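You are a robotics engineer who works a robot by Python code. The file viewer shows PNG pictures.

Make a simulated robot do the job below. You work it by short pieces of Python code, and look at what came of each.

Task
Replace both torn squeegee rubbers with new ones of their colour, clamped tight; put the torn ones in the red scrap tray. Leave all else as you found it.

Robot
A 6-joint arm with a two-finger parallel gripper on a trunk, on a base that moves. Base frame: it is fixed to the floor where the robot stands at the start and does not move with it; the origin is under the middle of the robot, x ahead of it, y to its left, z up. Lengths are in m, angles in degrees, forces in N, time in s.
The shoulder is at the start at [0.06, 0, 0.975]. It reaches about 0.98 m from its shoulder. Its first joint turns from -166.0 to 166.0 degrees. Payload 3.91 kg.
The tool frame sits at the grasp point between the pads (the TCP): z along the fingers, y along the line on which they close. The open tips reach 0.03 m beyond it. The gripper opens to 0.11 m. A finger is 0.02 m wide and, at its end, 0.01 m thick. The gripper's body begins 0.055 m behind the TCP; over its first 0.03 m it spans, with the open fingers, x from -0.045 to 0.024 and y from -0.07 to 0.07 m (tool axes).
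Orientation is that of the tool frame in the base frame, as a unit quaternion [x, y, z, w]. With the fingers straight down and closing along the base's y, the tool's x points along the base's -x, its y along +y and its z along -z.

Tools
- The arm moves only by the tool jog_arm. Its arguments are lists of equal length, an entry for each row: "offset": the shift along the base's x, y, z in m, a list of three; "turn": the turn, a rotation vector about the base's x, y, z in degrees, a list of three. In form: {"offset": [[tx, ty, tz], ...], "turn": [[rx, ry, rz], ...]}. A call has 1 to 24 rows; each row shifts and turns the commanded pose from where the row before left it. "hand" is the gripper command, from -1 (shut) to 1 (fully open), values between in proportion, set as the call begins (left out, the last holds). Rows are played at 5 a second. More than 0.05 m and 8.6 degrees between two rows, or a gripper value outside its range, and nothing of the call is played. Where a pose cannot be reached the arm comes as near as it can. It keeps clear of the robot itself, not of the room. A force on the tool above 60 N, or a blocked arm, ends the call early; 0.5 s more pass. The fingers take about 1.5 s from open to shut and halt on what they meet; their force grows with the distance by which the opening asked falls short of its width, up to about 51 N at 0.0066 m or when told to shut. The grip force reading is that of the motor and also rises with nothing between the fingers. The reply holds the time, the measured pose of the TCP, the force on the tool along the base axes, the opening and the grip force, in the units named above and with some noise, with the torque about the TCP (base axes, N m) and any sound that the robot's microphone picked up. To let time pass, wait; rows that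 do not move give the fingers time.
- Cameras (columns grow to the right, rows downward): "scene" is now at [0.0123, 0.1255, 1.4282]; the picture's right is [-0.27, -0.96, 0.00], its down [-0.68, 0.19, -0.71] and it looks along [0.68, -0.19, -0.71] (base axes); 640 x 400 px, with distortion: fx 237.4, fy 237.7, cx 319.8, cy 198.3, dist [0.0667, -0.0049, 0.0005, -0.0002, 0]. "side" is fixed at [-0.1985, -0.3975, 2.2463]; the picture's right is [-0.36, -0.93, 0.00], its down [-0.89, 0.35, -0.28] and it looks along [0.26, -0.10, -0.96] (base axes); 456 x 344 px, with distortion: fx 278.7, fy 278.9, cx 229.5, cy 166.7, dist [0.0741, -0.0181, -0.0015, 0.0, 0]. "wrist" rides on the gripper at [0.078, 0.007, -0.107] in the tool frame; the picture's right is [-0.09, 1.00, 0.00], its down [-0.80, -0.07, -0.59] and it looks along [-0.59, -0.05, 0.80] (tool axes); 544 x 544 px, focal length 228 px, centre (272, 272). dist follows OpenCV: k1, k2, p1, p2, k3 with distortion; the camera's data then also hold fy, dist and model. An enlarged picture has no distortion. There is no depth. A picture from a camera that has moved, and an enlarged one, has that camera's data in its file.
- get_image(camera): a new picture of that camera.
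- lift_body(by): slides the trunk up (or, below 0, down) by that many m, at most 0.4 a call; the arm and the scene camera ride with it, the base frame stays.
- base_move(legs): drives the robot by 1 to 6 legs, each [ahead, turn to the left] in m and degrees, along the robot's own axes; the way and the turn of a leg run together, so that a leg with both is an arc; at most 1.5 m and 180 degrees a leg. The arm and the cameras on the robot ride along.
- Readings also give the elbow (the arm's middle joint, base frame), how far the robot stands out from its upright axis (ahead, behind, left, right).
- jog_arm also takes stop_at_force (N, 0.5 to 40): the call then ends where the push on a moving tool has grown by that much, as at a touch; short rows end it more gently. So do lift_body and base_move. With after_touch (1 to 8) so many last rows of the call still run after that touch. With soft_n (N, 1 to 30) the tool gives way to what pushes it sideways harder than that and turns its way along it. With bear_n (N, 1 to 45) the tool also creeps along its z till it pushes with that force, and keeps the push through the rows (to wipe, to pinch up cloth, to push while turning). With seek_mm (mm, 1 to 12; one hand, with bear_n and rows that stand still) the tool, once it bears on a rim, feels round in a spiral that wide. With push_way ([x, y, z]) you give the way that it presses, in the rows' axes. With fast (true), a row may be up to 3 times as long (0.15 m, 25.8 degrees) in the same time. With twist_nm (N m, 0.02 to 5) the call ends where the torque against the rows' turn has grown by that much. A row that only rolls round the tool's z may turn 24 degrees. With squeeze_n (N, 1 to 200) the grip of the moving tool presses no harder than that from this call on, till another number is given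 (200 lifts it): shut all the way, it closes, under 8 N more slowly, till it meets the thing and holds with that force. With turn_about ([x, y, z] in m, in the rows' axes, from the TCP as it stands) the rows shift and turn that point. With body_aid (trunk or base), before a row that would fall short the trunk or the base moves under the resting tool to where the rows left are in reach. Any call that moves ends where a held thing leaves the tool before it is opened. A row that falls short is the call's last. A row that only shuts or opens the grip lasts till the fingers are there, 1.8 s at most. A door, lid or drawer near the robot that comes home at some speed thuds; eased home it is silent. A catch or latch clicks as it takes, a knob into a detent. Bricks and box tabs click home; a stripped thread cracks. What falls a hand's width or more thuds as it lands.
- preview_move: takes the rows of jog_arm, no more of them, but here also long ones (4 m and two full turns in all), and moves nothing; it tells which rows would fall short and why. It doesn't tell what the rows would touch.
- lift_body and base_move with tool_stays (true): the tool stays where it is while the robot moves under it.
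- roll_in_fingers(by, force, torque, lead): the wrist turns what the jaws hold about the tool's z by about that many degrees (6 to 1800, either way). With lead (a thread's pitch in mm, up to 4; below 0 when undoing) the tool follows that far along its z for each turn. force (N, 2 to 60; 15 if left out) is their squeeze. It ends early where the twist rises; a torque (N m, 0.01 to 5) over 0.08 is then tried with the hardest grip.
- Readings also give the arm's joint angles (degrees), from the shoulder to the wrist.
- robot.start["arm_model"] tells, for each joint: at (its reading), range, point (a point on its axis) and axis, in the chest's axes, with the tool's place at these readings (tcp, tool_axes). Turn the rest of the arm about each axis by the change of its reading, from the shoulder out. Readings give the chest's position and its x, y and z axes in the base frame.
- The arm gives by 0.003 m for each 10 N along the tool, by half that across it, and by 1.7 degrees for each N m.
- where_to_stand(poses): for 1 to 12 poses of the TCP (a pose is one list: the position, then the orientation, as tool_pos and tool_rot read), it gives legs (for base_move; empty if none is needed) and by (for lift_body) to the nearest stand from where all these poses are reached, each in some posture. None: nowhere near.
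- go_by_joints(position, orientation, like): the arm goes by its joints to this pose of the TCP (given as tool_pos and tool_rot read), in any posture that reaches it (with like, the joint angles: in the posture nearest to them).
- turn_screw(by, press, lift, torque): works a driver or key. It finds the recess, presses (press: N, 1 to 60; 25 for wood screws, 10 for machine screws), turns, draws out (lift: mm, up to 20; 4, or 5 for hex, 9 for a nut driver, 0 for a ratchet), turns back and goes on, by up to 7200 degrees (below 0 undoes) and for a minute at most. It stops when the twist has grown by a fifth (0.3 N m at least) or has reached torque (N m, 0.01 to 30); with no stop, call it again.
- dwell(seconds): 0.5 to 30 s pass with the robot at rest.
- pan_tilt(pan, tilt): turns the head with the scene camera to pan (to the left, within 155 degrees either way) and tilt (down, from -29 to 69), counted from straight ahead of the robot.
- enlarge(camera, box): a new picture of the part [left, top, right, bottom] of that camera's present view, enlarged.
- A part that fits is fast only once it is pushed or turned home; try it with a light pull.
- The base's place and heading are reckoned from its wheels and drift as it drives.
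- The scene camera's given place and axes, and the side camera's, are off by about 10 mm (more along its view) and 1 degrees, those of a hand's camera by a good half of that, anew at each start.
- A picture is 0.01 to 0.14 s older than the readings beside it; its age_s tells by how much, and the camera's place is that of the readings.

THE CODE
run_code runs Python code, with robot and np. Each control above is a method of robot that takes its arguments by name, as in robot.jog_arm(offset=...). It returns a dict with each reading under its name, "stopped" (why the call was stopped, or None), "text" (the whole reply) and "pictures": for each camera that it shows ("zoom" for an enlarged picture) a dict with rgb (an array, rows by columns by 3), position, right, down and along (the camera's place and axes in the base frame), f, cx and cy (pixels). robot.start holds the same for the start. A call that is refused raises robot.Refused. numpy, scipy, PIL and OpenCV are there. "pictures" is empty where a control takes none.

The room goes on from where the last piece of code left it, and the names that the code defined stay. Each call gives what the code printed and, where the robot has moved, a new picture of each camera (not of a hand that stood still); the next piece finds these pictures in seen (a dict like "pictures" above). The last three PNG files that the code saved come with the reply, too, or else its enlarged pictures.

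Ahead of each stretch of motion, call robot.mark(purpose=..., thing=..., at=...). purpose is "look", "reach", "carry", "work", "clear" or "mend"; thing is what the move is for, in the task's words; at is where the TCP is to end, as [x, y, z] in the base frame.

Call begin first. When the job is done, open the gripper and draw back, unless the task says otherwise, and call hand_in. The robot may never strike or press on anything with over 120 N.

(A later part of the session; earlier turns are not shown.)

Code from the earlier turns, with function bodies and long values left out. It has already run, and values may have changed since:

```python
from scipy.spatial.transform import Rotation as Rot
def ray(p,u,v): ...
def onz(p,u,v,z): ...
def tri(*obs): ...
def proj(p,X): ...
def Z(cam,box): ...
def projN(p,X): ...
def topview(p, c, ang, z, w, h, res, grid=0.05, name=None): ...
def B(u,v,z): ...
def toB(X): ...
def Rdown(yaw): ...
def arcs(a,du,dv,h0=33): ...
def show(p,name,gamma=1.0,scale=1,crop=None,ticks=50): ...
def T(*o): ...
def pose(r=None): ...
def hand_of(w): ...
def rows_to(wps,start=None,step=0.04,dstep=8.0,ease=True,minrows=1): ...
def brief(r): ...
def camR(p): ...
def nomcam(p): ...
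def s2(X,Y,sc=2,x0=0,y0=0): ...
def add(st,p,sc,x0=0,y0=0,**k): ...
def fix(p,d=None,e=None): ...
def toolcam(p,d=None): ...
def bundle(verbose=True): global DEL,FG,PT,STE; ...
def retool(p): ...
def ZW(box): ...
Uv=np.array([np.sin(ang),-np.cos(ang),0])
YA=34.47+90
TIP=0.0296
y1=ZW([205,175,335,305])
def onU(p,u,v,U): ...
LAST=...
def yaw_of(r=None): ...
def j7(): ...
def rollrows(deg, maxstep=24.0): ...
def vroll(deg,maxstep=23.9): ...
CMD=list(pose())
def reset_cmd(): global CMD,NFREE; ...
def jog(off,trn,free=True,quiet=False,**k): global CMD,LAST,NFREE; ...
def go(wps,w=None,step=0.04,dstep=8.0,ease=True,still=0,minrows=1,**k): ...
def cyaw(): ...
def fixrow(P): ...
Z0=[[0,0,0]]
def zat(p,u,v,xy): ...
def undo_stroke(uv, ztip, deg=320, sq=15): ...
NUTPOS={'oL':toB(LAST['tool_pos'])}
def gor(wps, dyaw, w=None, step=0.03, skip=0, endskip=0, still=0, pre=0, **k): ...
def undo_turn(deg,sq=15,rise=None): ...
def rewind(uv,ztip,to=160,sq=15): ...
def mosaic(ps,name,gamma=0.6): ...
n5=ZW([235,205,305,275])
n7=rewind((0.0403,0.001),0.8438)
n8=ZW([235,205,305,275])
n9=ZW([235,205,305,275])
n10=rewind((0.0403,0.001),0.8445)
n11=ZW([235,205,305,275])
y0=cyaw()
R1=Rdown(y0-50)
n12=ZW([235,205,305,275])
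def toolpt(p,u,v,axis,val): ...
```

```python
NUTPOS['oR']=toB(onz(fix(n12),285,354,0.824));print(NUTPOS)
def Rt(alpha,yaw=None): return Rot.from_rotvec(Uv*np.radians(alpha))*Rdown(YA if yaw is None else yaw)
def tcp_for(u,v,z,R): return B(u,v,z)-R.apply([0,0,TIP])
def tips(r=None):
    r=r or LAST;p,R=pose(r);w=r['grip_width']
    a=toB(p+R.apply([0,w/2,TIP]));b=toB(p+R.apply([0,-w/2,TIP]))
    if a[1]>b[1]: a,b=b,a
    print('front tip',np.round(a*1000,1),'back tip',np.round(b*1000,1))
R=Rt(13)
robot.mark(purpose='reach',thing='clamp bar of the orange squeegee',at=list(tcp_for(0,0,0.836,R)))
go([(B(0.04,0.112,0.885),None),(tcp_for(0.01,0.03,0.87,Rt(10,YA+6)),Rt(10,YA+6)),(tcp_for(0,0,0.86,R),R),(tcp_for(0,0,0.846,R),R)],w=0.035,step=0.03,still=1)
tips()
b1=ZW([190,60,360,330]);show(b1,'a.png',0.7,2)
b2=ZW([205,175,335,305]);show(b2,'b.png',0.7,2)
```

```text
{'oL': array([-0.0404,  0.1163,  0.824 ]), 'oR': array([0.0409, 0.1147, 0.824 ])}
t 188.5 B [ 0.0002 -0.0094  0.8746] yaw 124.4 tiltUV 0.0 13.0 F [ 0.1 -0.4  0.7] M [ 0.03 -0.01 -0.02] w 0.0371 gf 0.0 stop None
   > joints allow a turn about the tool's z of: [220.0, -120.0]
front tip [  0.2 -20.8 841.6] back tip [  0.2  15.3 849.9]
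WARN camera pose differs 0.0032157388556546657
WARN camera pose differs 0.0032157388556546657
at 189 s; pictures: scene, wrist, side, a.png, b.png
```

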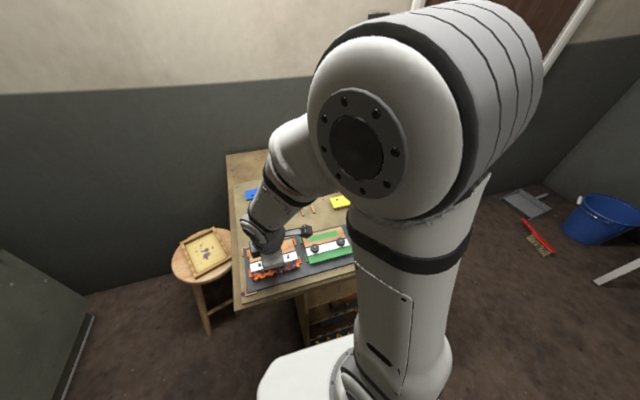

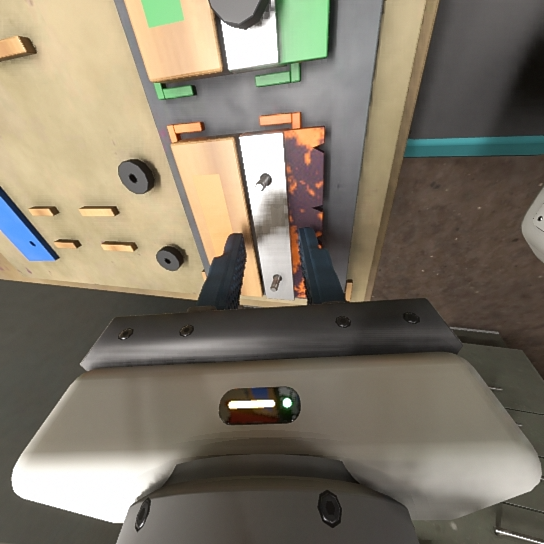

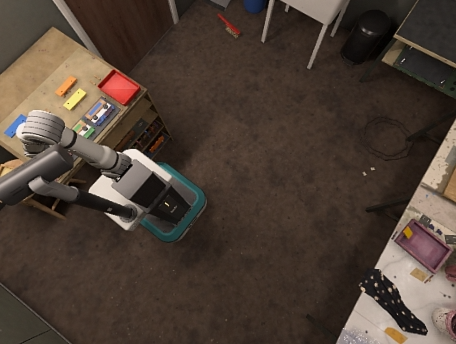

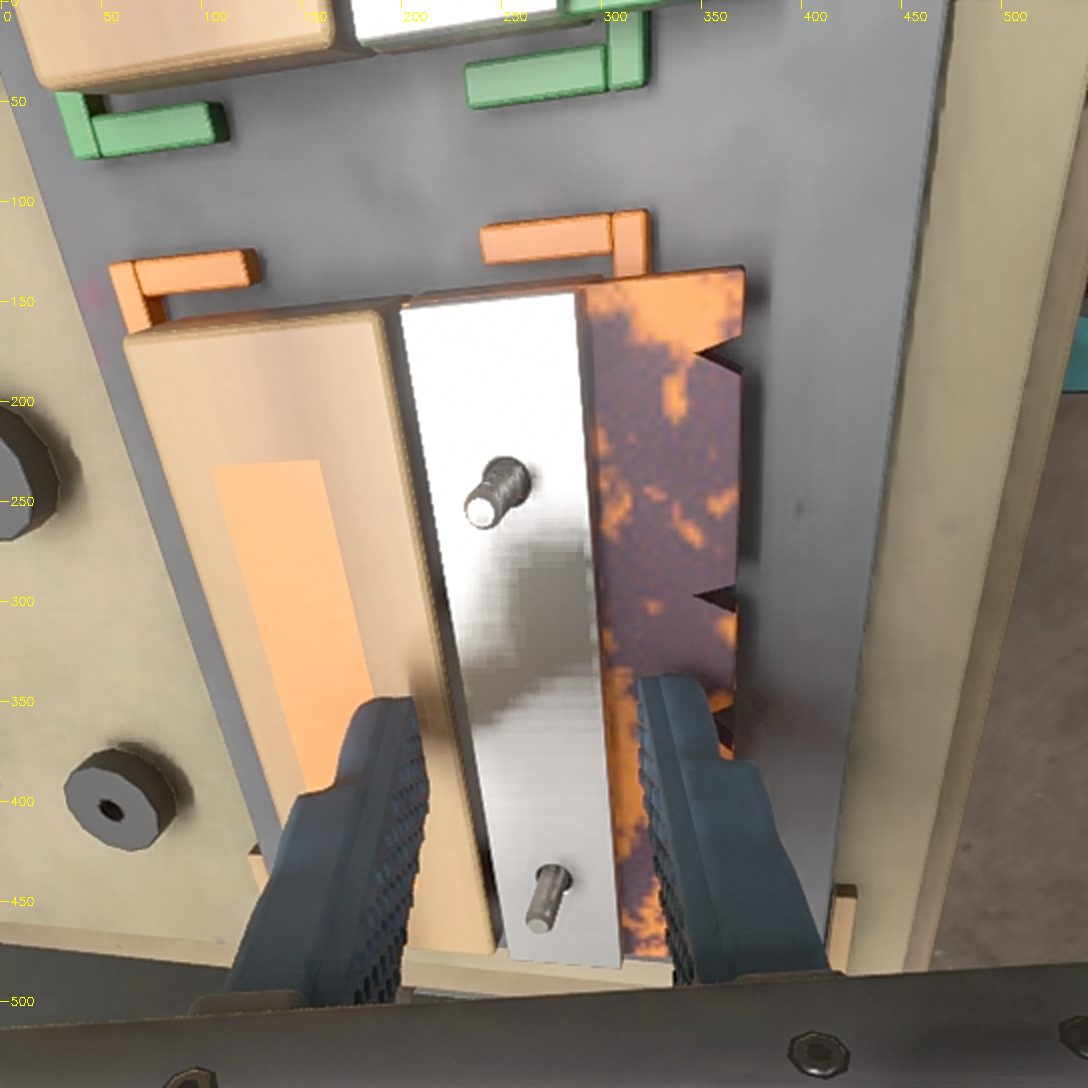

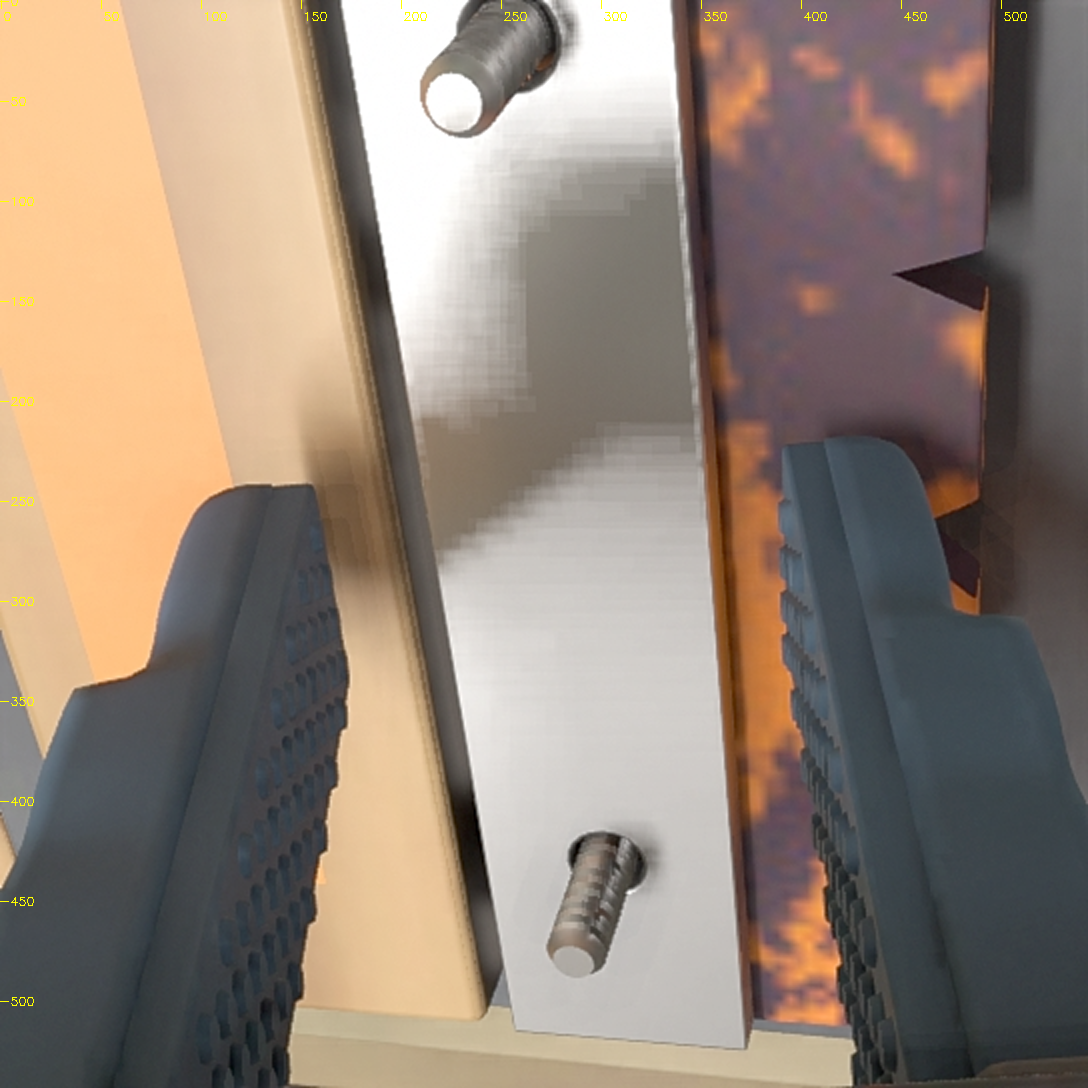

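```python
def settle(t=0.5):
    global LAST
    LAST=robot.dwell(seconds=t);brief(LAST);return LAST
print(toB(b1['pos0']),toB(b1['position']),toB(CMD[0]))
settle();tips()
b1=ZW([190,60,360,330]);show(b1,'a.png',0.7,2)
print(toB(b1['pos0']),toB(b1['position']))
```

```text
[ 0.0764 -0.0383  0.9779] [ 0.0786 -0.0406  0.9777] [ 0.0002 -0.0094  0.8746]
t 189.0 B [-0.002  -0.0084  0.8764] yaw 124.4 tiltUV -0.0 12.8 F [ 0.2 -0.4 -0.8] M [-0.01  0.03  0.02] w 0.0401 gf 0.0 stop None
   > mean force: [0.01, -0.42, 0.05]
front tip [ -2.1 -21.4 843.1] back tip [ -2.   17.7 852. ]
[ 0.0764 -0.0394  0.9788] [ 0.0764 -0.0393  0.9796]
at 189 s; pictures: scene, wrist, side, a.png
```

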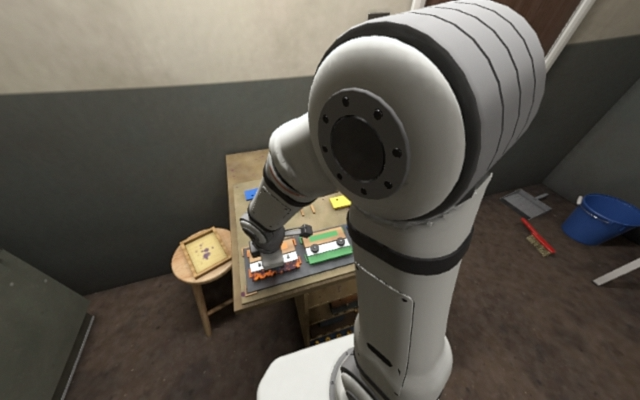

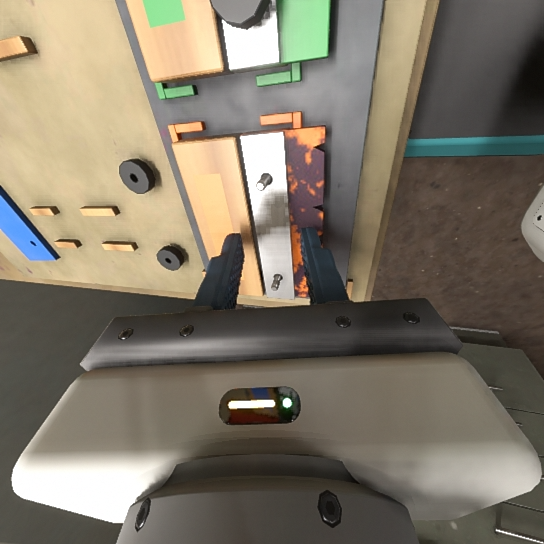

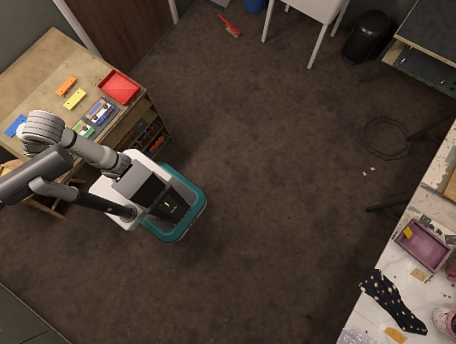

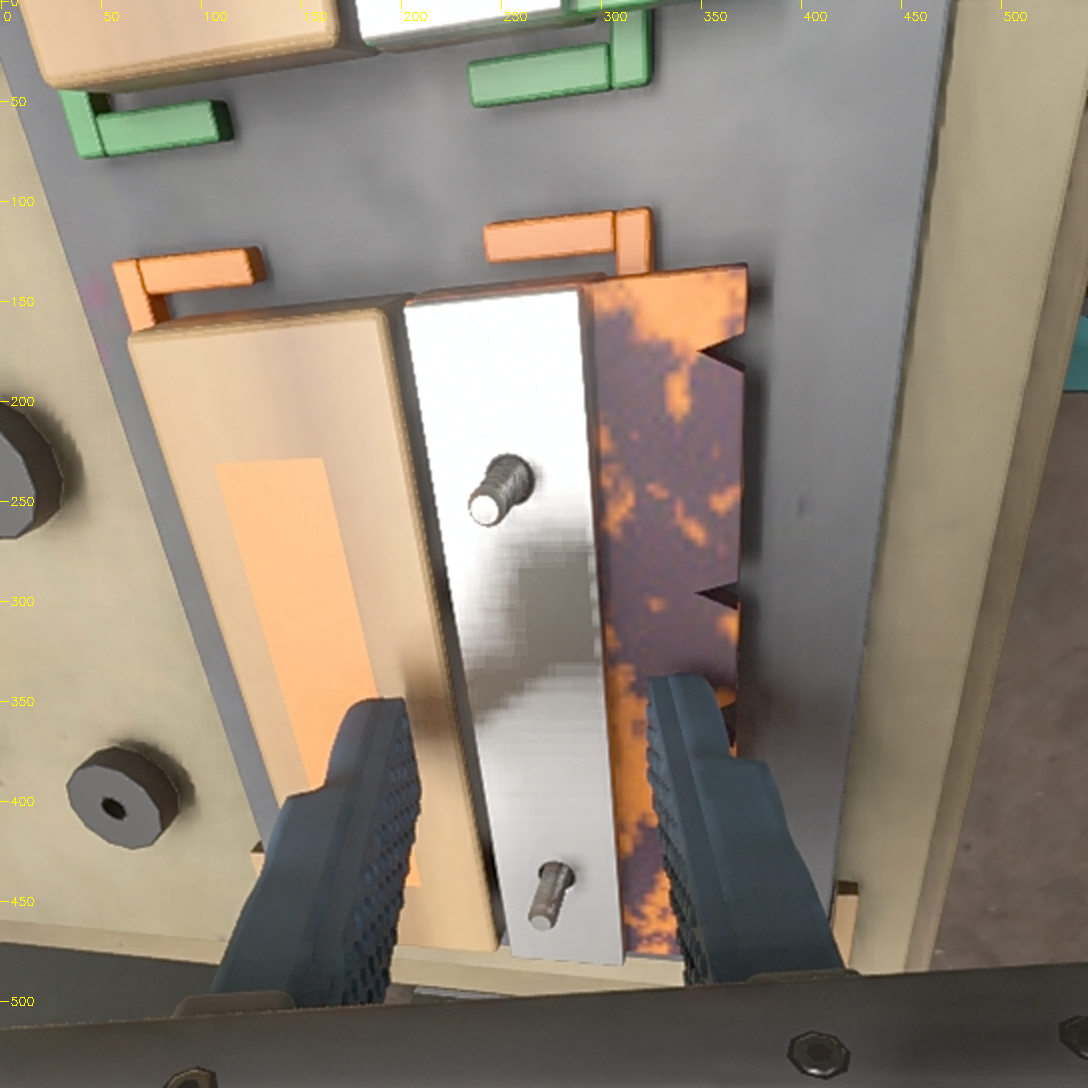

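```python
q=fix(b1)
for n,uv,z in [('BR',(405,306),0.838),('FR',(579,290),0.838),('BL',(513,957),0.838),('FL',(623,964),0.838),('SR',(486,510),0.8533),('SL',(541,921),0.8533),('lFR',(323,458),0.8386),('lBR',(215,464),0.8386),('n1',(697,351),0.833),('n2',(695,593),0.833)]:
    print(n,toB(onz(q,*s2(*uv),z))*1000)
print(LAST['joint angles'],LAST['chest position'],LAST['trunk travel left (down, up)'])
settle(1.0);tips();print(LAST['joint angles'],LAST['chest position'])
```

```text
BR [ 63.4358  12.9496 838.    ]
FR [ 63.6623 -12.7586 838.    ]
BL [-65.3439  10.6362 838.    ]
FL [-64.3788 -14.6401 838.    ]
SR [ 38.8248  -0.3762 853.3   ]
SL [-39.9005  -1.5951 853.3   ]
lFR [ 43.3231  30.6425 838.6   ]
lBR [ 43.0725  50.395  838.6   ]
n1 [ 54.4517 -28.5991 833.    ]
n2 [ 18.3117 -28.8043 833.    ]
[-28.2, 6.2, 0.0, 141.6, -15.8, 21.4, -49.4] [0.2845, -0.0646, 0.9754] [-0.4, 0.21]
t 190.0 B [-0.002  -0.0084  0.876 ] yaw 124.4 tiltUV -0.0 12.8 F [0.6 0.2 0.4] M [ 0.01  0.01 -0.01] w 0.0352 gf 0.0 stop None
   > mean force: [-0.13, 0.08, -0.05]
front tip [ -2.  -19.  843.2] back tip [ -2.   15.3 851.1]
[-28.2, 6.2, 0.0, 141.6, -15.8, 21.3, -49.3] [0.2845, -0.0646, 0.9754]
at 190 s; pictures: scene, wrist, side
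```

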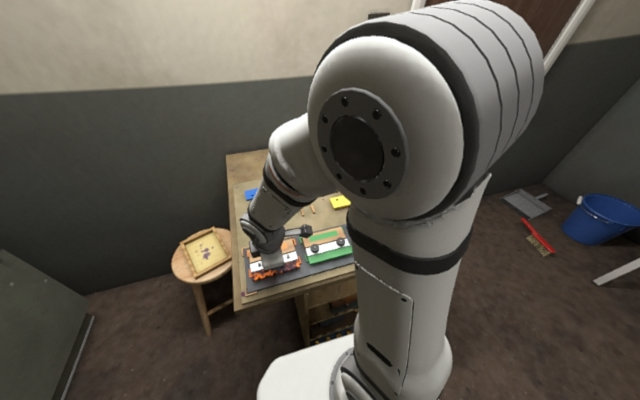

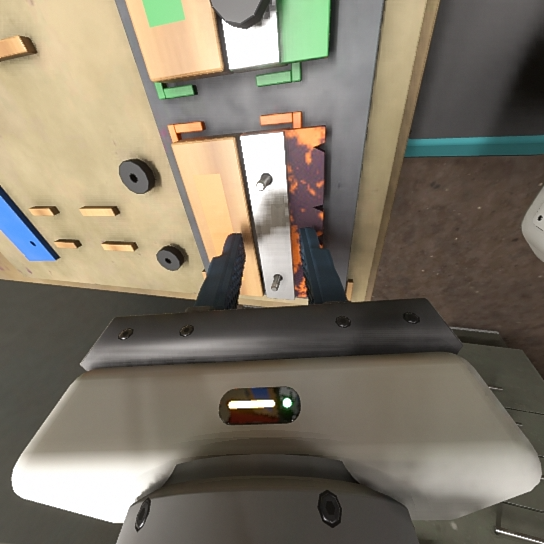

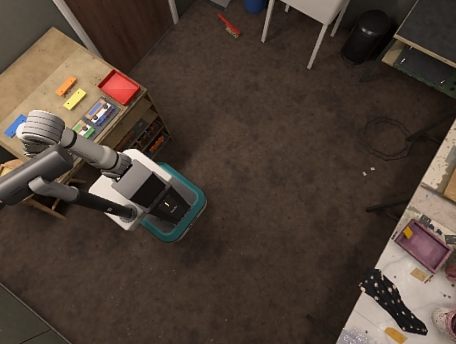

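```python
reset_cmd();NFREE=1
R=Rt(13,YA+0.8)
robot.mark(purpose='work',thing='clamp bar of the orange squeegee',at=list(tcp_for(-0.0007,-0.001,0.836,R)))
go([(tcp_for(-0.0007,-0.001,0.841,R),R),(tcp_for(-0.0007,-0.001,0.8352,R),R)],step=0.002,ease=False,stop_at_force=5,free=False,still=2)
tips()
b3=ZW([190,60,360,330]);show(b3,'a.png',0.7,2)
s4=Z('scene',[240,235,310,290]);show(s4,'b.png',0.7,1.5)
```

```text
t 192.0 B [ 0.0006 -0.0073  0.8668] yaw 125.0 tiltUV -0.1 12.8 F [-0.7 -0.1  0.6] M [-0.03  0.01  0.02] w 0.0347 gf 0.0 stop stopped in row 7: the force on the tool changed by as much as was asked; the commanded pose now lies on the row's line, as far along as the tool got
   > joints allow a turn about the tool's z of: [220.0, -120.0]
   > stopped in row 7: the force on the tool changed by as much as was asked; the commanded pose now lies on the row's line, as far along as the tool got
front tip [  0.7 -17.6 834.1] back tip [  0.4  16.2 841.8]
at 192 s; pictures: scene, wrist, side, a.png, b.png
```

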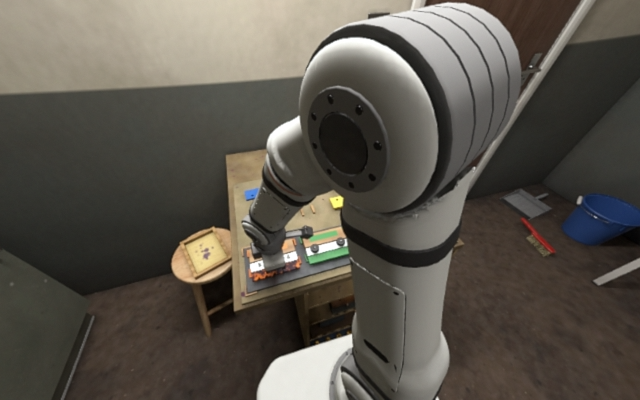

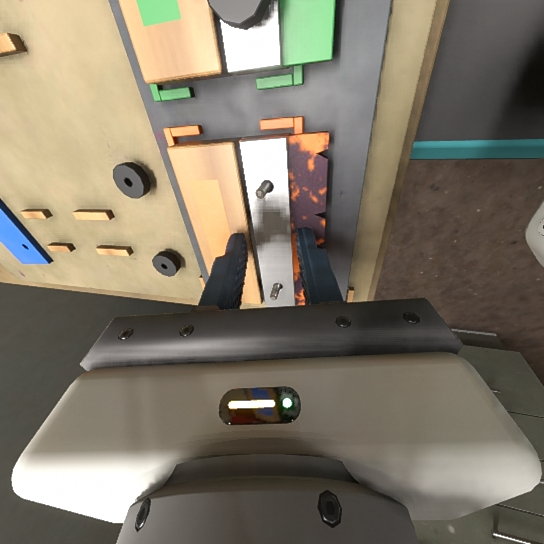

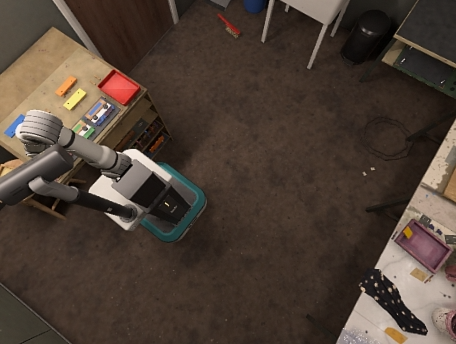

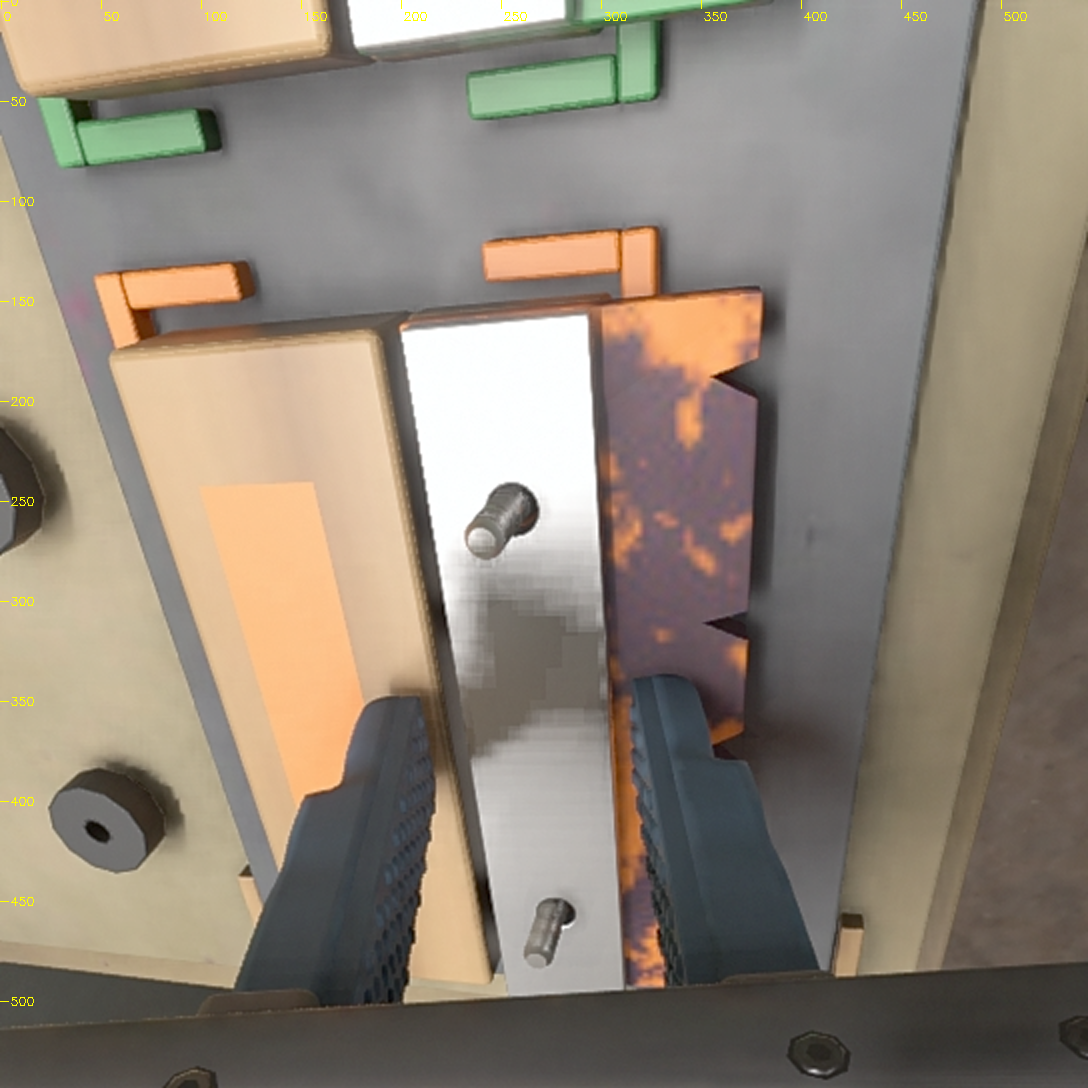

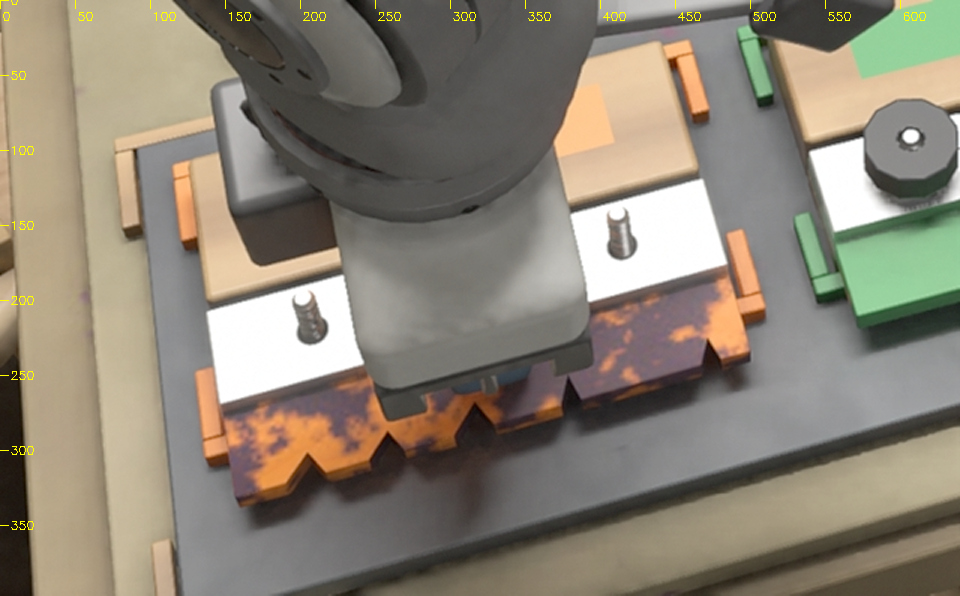

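```python
q=fix(b3)
for n,uv,z in [('BR',(401,328),0.838),('FR',(588,315),0.838),('SR',(482,539),0.8533),('SL',(538,960),0.8533),('lFR',(314,482),0.8386),('lBR',(201,487),0.8386),('n1',(710,376),0.833),('n2',(703,622),0.833),('loc',(658,227),0.8232)]:
    print(n,toB(onz(q,*s2(*uv),z))*1000)
print('loc before',toB(onz(fix(b1),*s2(652,207),0.8232))*1000)
b4=ZW([220,110,340,230]);show(b4,'a.png',0.7,2)
```

```text
BR [ 64.274   12.1174 838.    ]
FR [ 64.368  -13.9873 838.    ]
SR [ 40.3642  -0.849  853.3   ]
SL [-38.5603  -2.2348 853.3   ]
lFR [ 44.4721  29.7735 838.6   ]
lBR [ 44.1384  49.4971 838.6   ]
n1 [ 55.574  -29.6184 833.    ]
n2 [ 20.0793 -29.6241 833.    ]
loc [ 72.4713 -21.3796 823.2   ]
loc before [ 71.6834 -21.1267 823.2   ]
at 192 s; pictures: a.png
```

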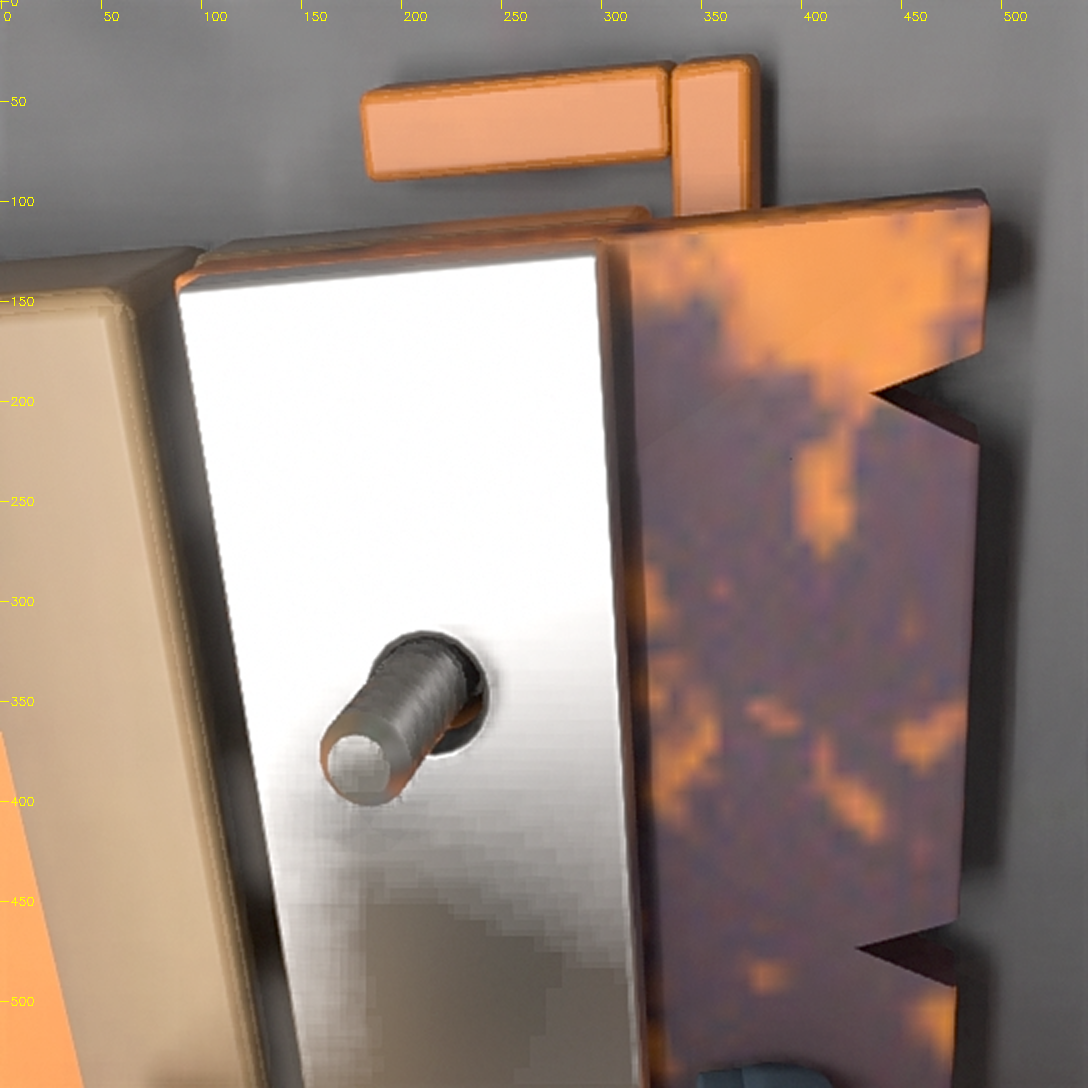

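```python
jog([[0,0,-0.0008],[0,0,-0.0008]]+Z0*6,Z0*8,hand=-1,squeeze_n=7,free=False)
tips()
b5=ZW([220,110,340,230]);b6=ZW([205,175,335,305]);show(b5,'a.png',0.7,1.5);show(b6,'b.png',0.7,2)
s5=Z('scene',[240,235,310,290]);show(s5,'c.png',0.7,1.5)
```

```text
t 196.0 B [ 0.0022 -0.0121  0.8661] yaw 125.3 tiltUV -0.1 11.9 F [ -0.5 -14.7   4.2] M [-0.39  0.02 -0.04] w 0.0038 gf 7.4 stop None
   > mean force: [-12.35, -7.19, 3.61]
   > joints allow a turn about the tool's z of: [220.0, -120.0]
front tip [  2.1  -7.9 836.7] back tip [  2.1  -4.2 837.5]
at 196 s; pictures: scene, wrist, side, a.png, b.png, c.png
```

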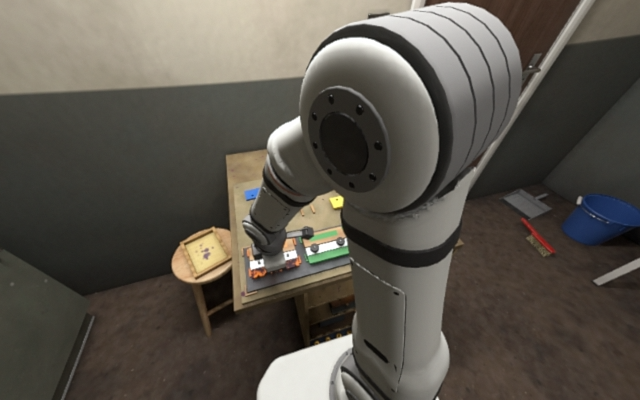

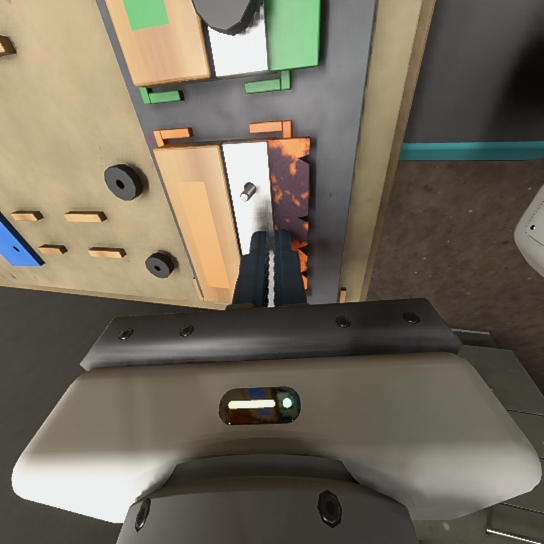

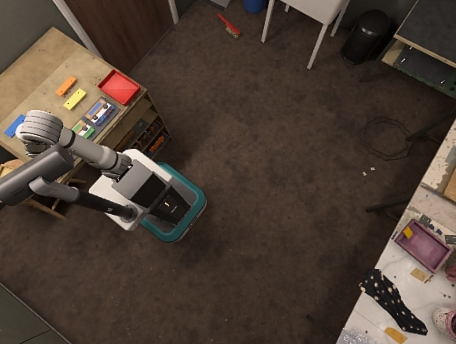

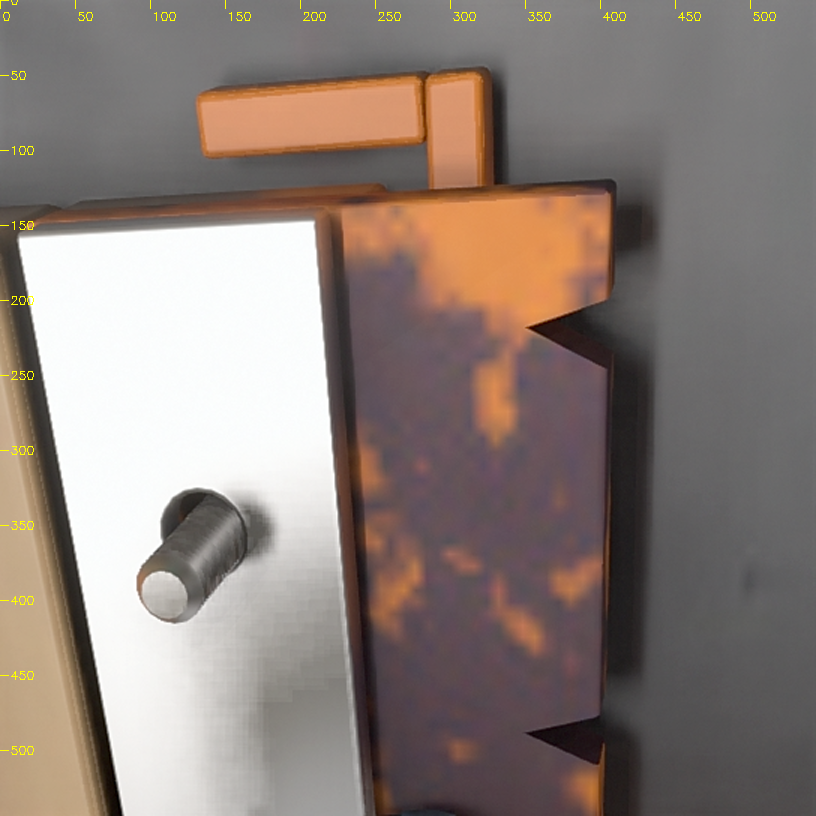

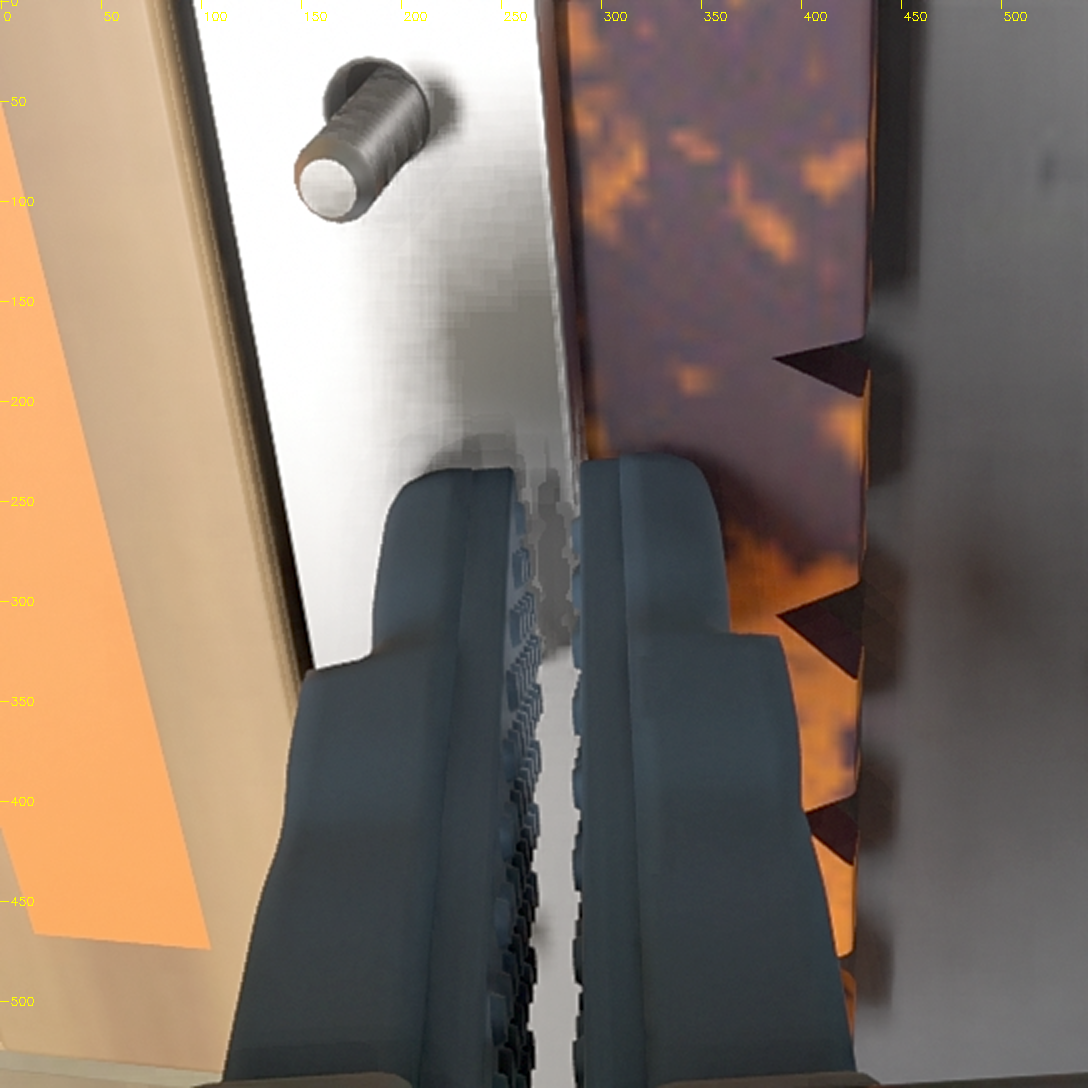

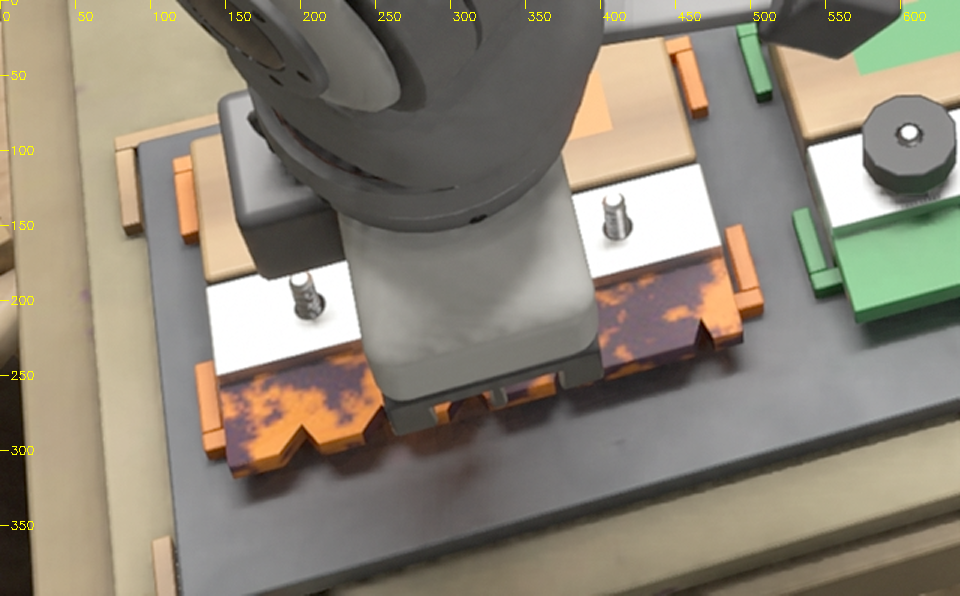

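```python
q=fix(b5);print('stud',toB(onz(q,*s2(163,595,1.5),0.8533))*1000,'n1',toB(onz(q,*s2(526,327,1.5),0.833))*1000,'BR',toB(onz(q,*s2(19,237,1.5),0.838))*1000,'FR',toB(onz(q,*s2(315,220,1.5),0.838))*1000)
print(toB(CMD[0]+CMD[1].apply([0,0,TIP])))
R=Rt(8.5,YA+0.3)
robot.mark(purpose='mend',thing='clamp bar of the orange squeegee',at=list(tcp_for(-0.001,0.0,0.842,R)))
jog(Z0*2,Z0*2,hand=hand_of(0.036),free=False,quiet=True)
go([(tcp_for(-0.001,-0.0005,0.8425,R),R)],minrows=2,still=2)
tips()
b7=ZW([190,60,360,330]);show(b7,'a.png',0.7,2)
```

```text
stud [ 40.1445   3.3027 853.3   ] n1 [ 55.3371 -24.4694 833.    ] BR [ 64.6977  16.8164 838.    ] FR [ 64.67    -8.4392 838.    ]
[ 0.0005 -0.0007  0.8363]
t 198.7 B [-0.0013 -0.0052  0.8732] yaw 125.1 tiltUV -0.1 8.8 F [-0.9  0.  -0.3] M [0.01 0.04 0.01] w 0.0361 gf 0.1 stop None
   > mean force: [-0.21, 0.1, 0.33]
   > joints allow a turn about the tool's z of: [230.0, -110.0]
front tip [ -1.2 -18.5 841.2] back tip [ -1.5  17.2 846.7]
WARN camera pose differs 0.0030845327723077066
at 199 s; pictures: scene, wrist, side, a.png
```

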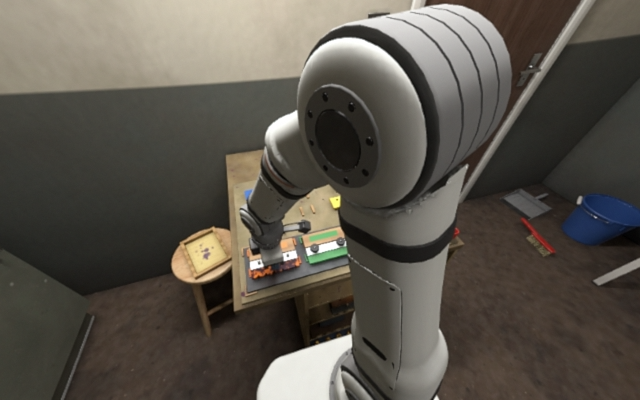

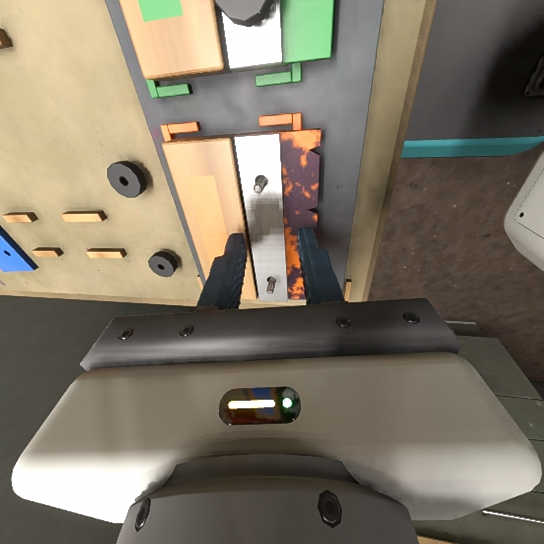

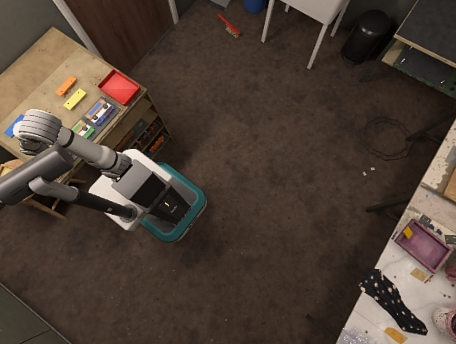

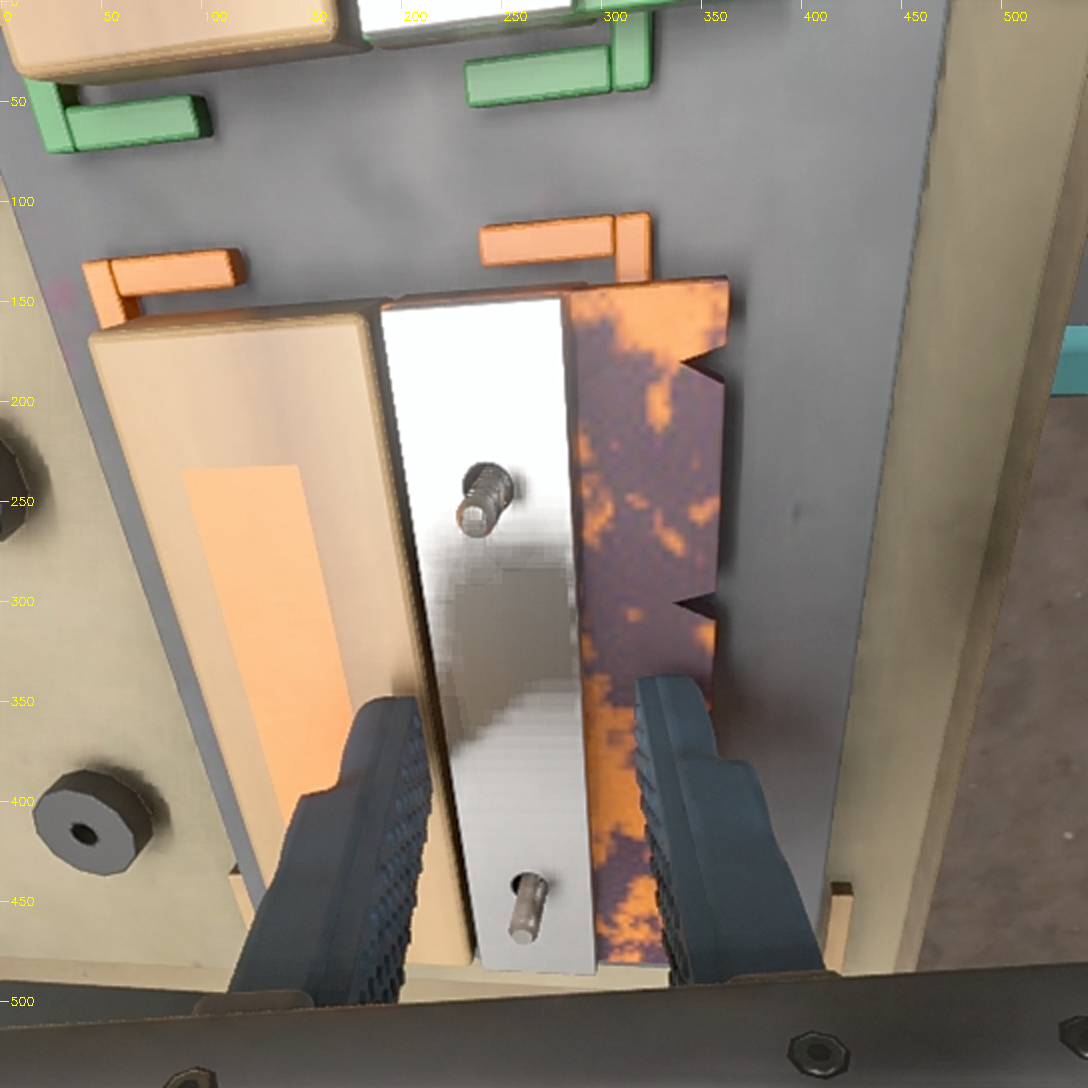

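```python
q=fix(b7);print(toB(b7['pos0']),toB(b7['position']))
for n,uv,z in [('BR',(382,309),0.838),('FR',(560,299),0.838),('BL',(484,969),0.838),('FL',(595,973),0.838),('SR',(474,519),0.8533),('SL',(523,934),0.8533),('lFR',(298,465),0.8386),('lBR',(182,469),0.8386),('n1',(679,362),0.833),('n2',(673,603),0.833),('loc',(651,212),0.8232)]:
    print(n,toB(onz(q,*s2(*uv),z))*1000)
```

```text
[ 0.0771 -0.025   0.977 ] [ 0.0775 -0.0277  0.9784]
BR [ 64.3077  16.113  838.    ]
FR [ 63.8875  -9.2562 838.    ]
BL [-64.5998  16.2237 838.    ]
FL [-64.1042  -8.8728 838.    ]
SR [ 39.4311   2.6236 853.3   ]
SL [-39.5074   2.5552 853.3   ]
lFR [ 44.2266  33.4739 838.6   ]
lBR [ 44.4431  53.2012 838.6   ]
n1 [ 54.4501 -25.3346 833.    ]
n2 [ 18.3007 -24.8484 833.    ]
loc [ 72.1322 -20.8831 823.2   ]
at 199 s; pictures: none, as the robot has not moved
```

```python
R=Rt(9.5,YA)
robot.mark(purpose='work',thing='clamp bar of the orange squeegee',at=list(tcp_for(0,0.0004,0.834,R)))
go([(tcp_for(0,0.0,0.839,R),R),(tcp_for(0,0.0005,0.834,R),R)],step=0.002,ease=False,free=False,still=2)
tips()
b8=ZW([205,105,355,305]);show(b8,'a.png',0.7,2)
s6=Z('scene',[240,235,310,290]);show(s6,'c.png',0.7,1.5)
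```

```text
t 200.4 B [ 0.0013 -0.0035  0.8629] yaw 124.7 tiltUV -0.0 9.1 F [-1.  -3.   4.7] M [-0.04  0.07  0.04] w 0.0361 gf 0.2 stop None
   > mean force: [-2.57, -1.55, 5.64]
   > joints allow a turn about the tool's z of: [230.0, -110.0]
front tip [  1.4 -16.7 830.8] back tip [  1.2  19.  836.5]
WARN camera pose differs 0.005150367431750173
at 200 s; pictures: scene, wrist, side, a.png, c.png
```

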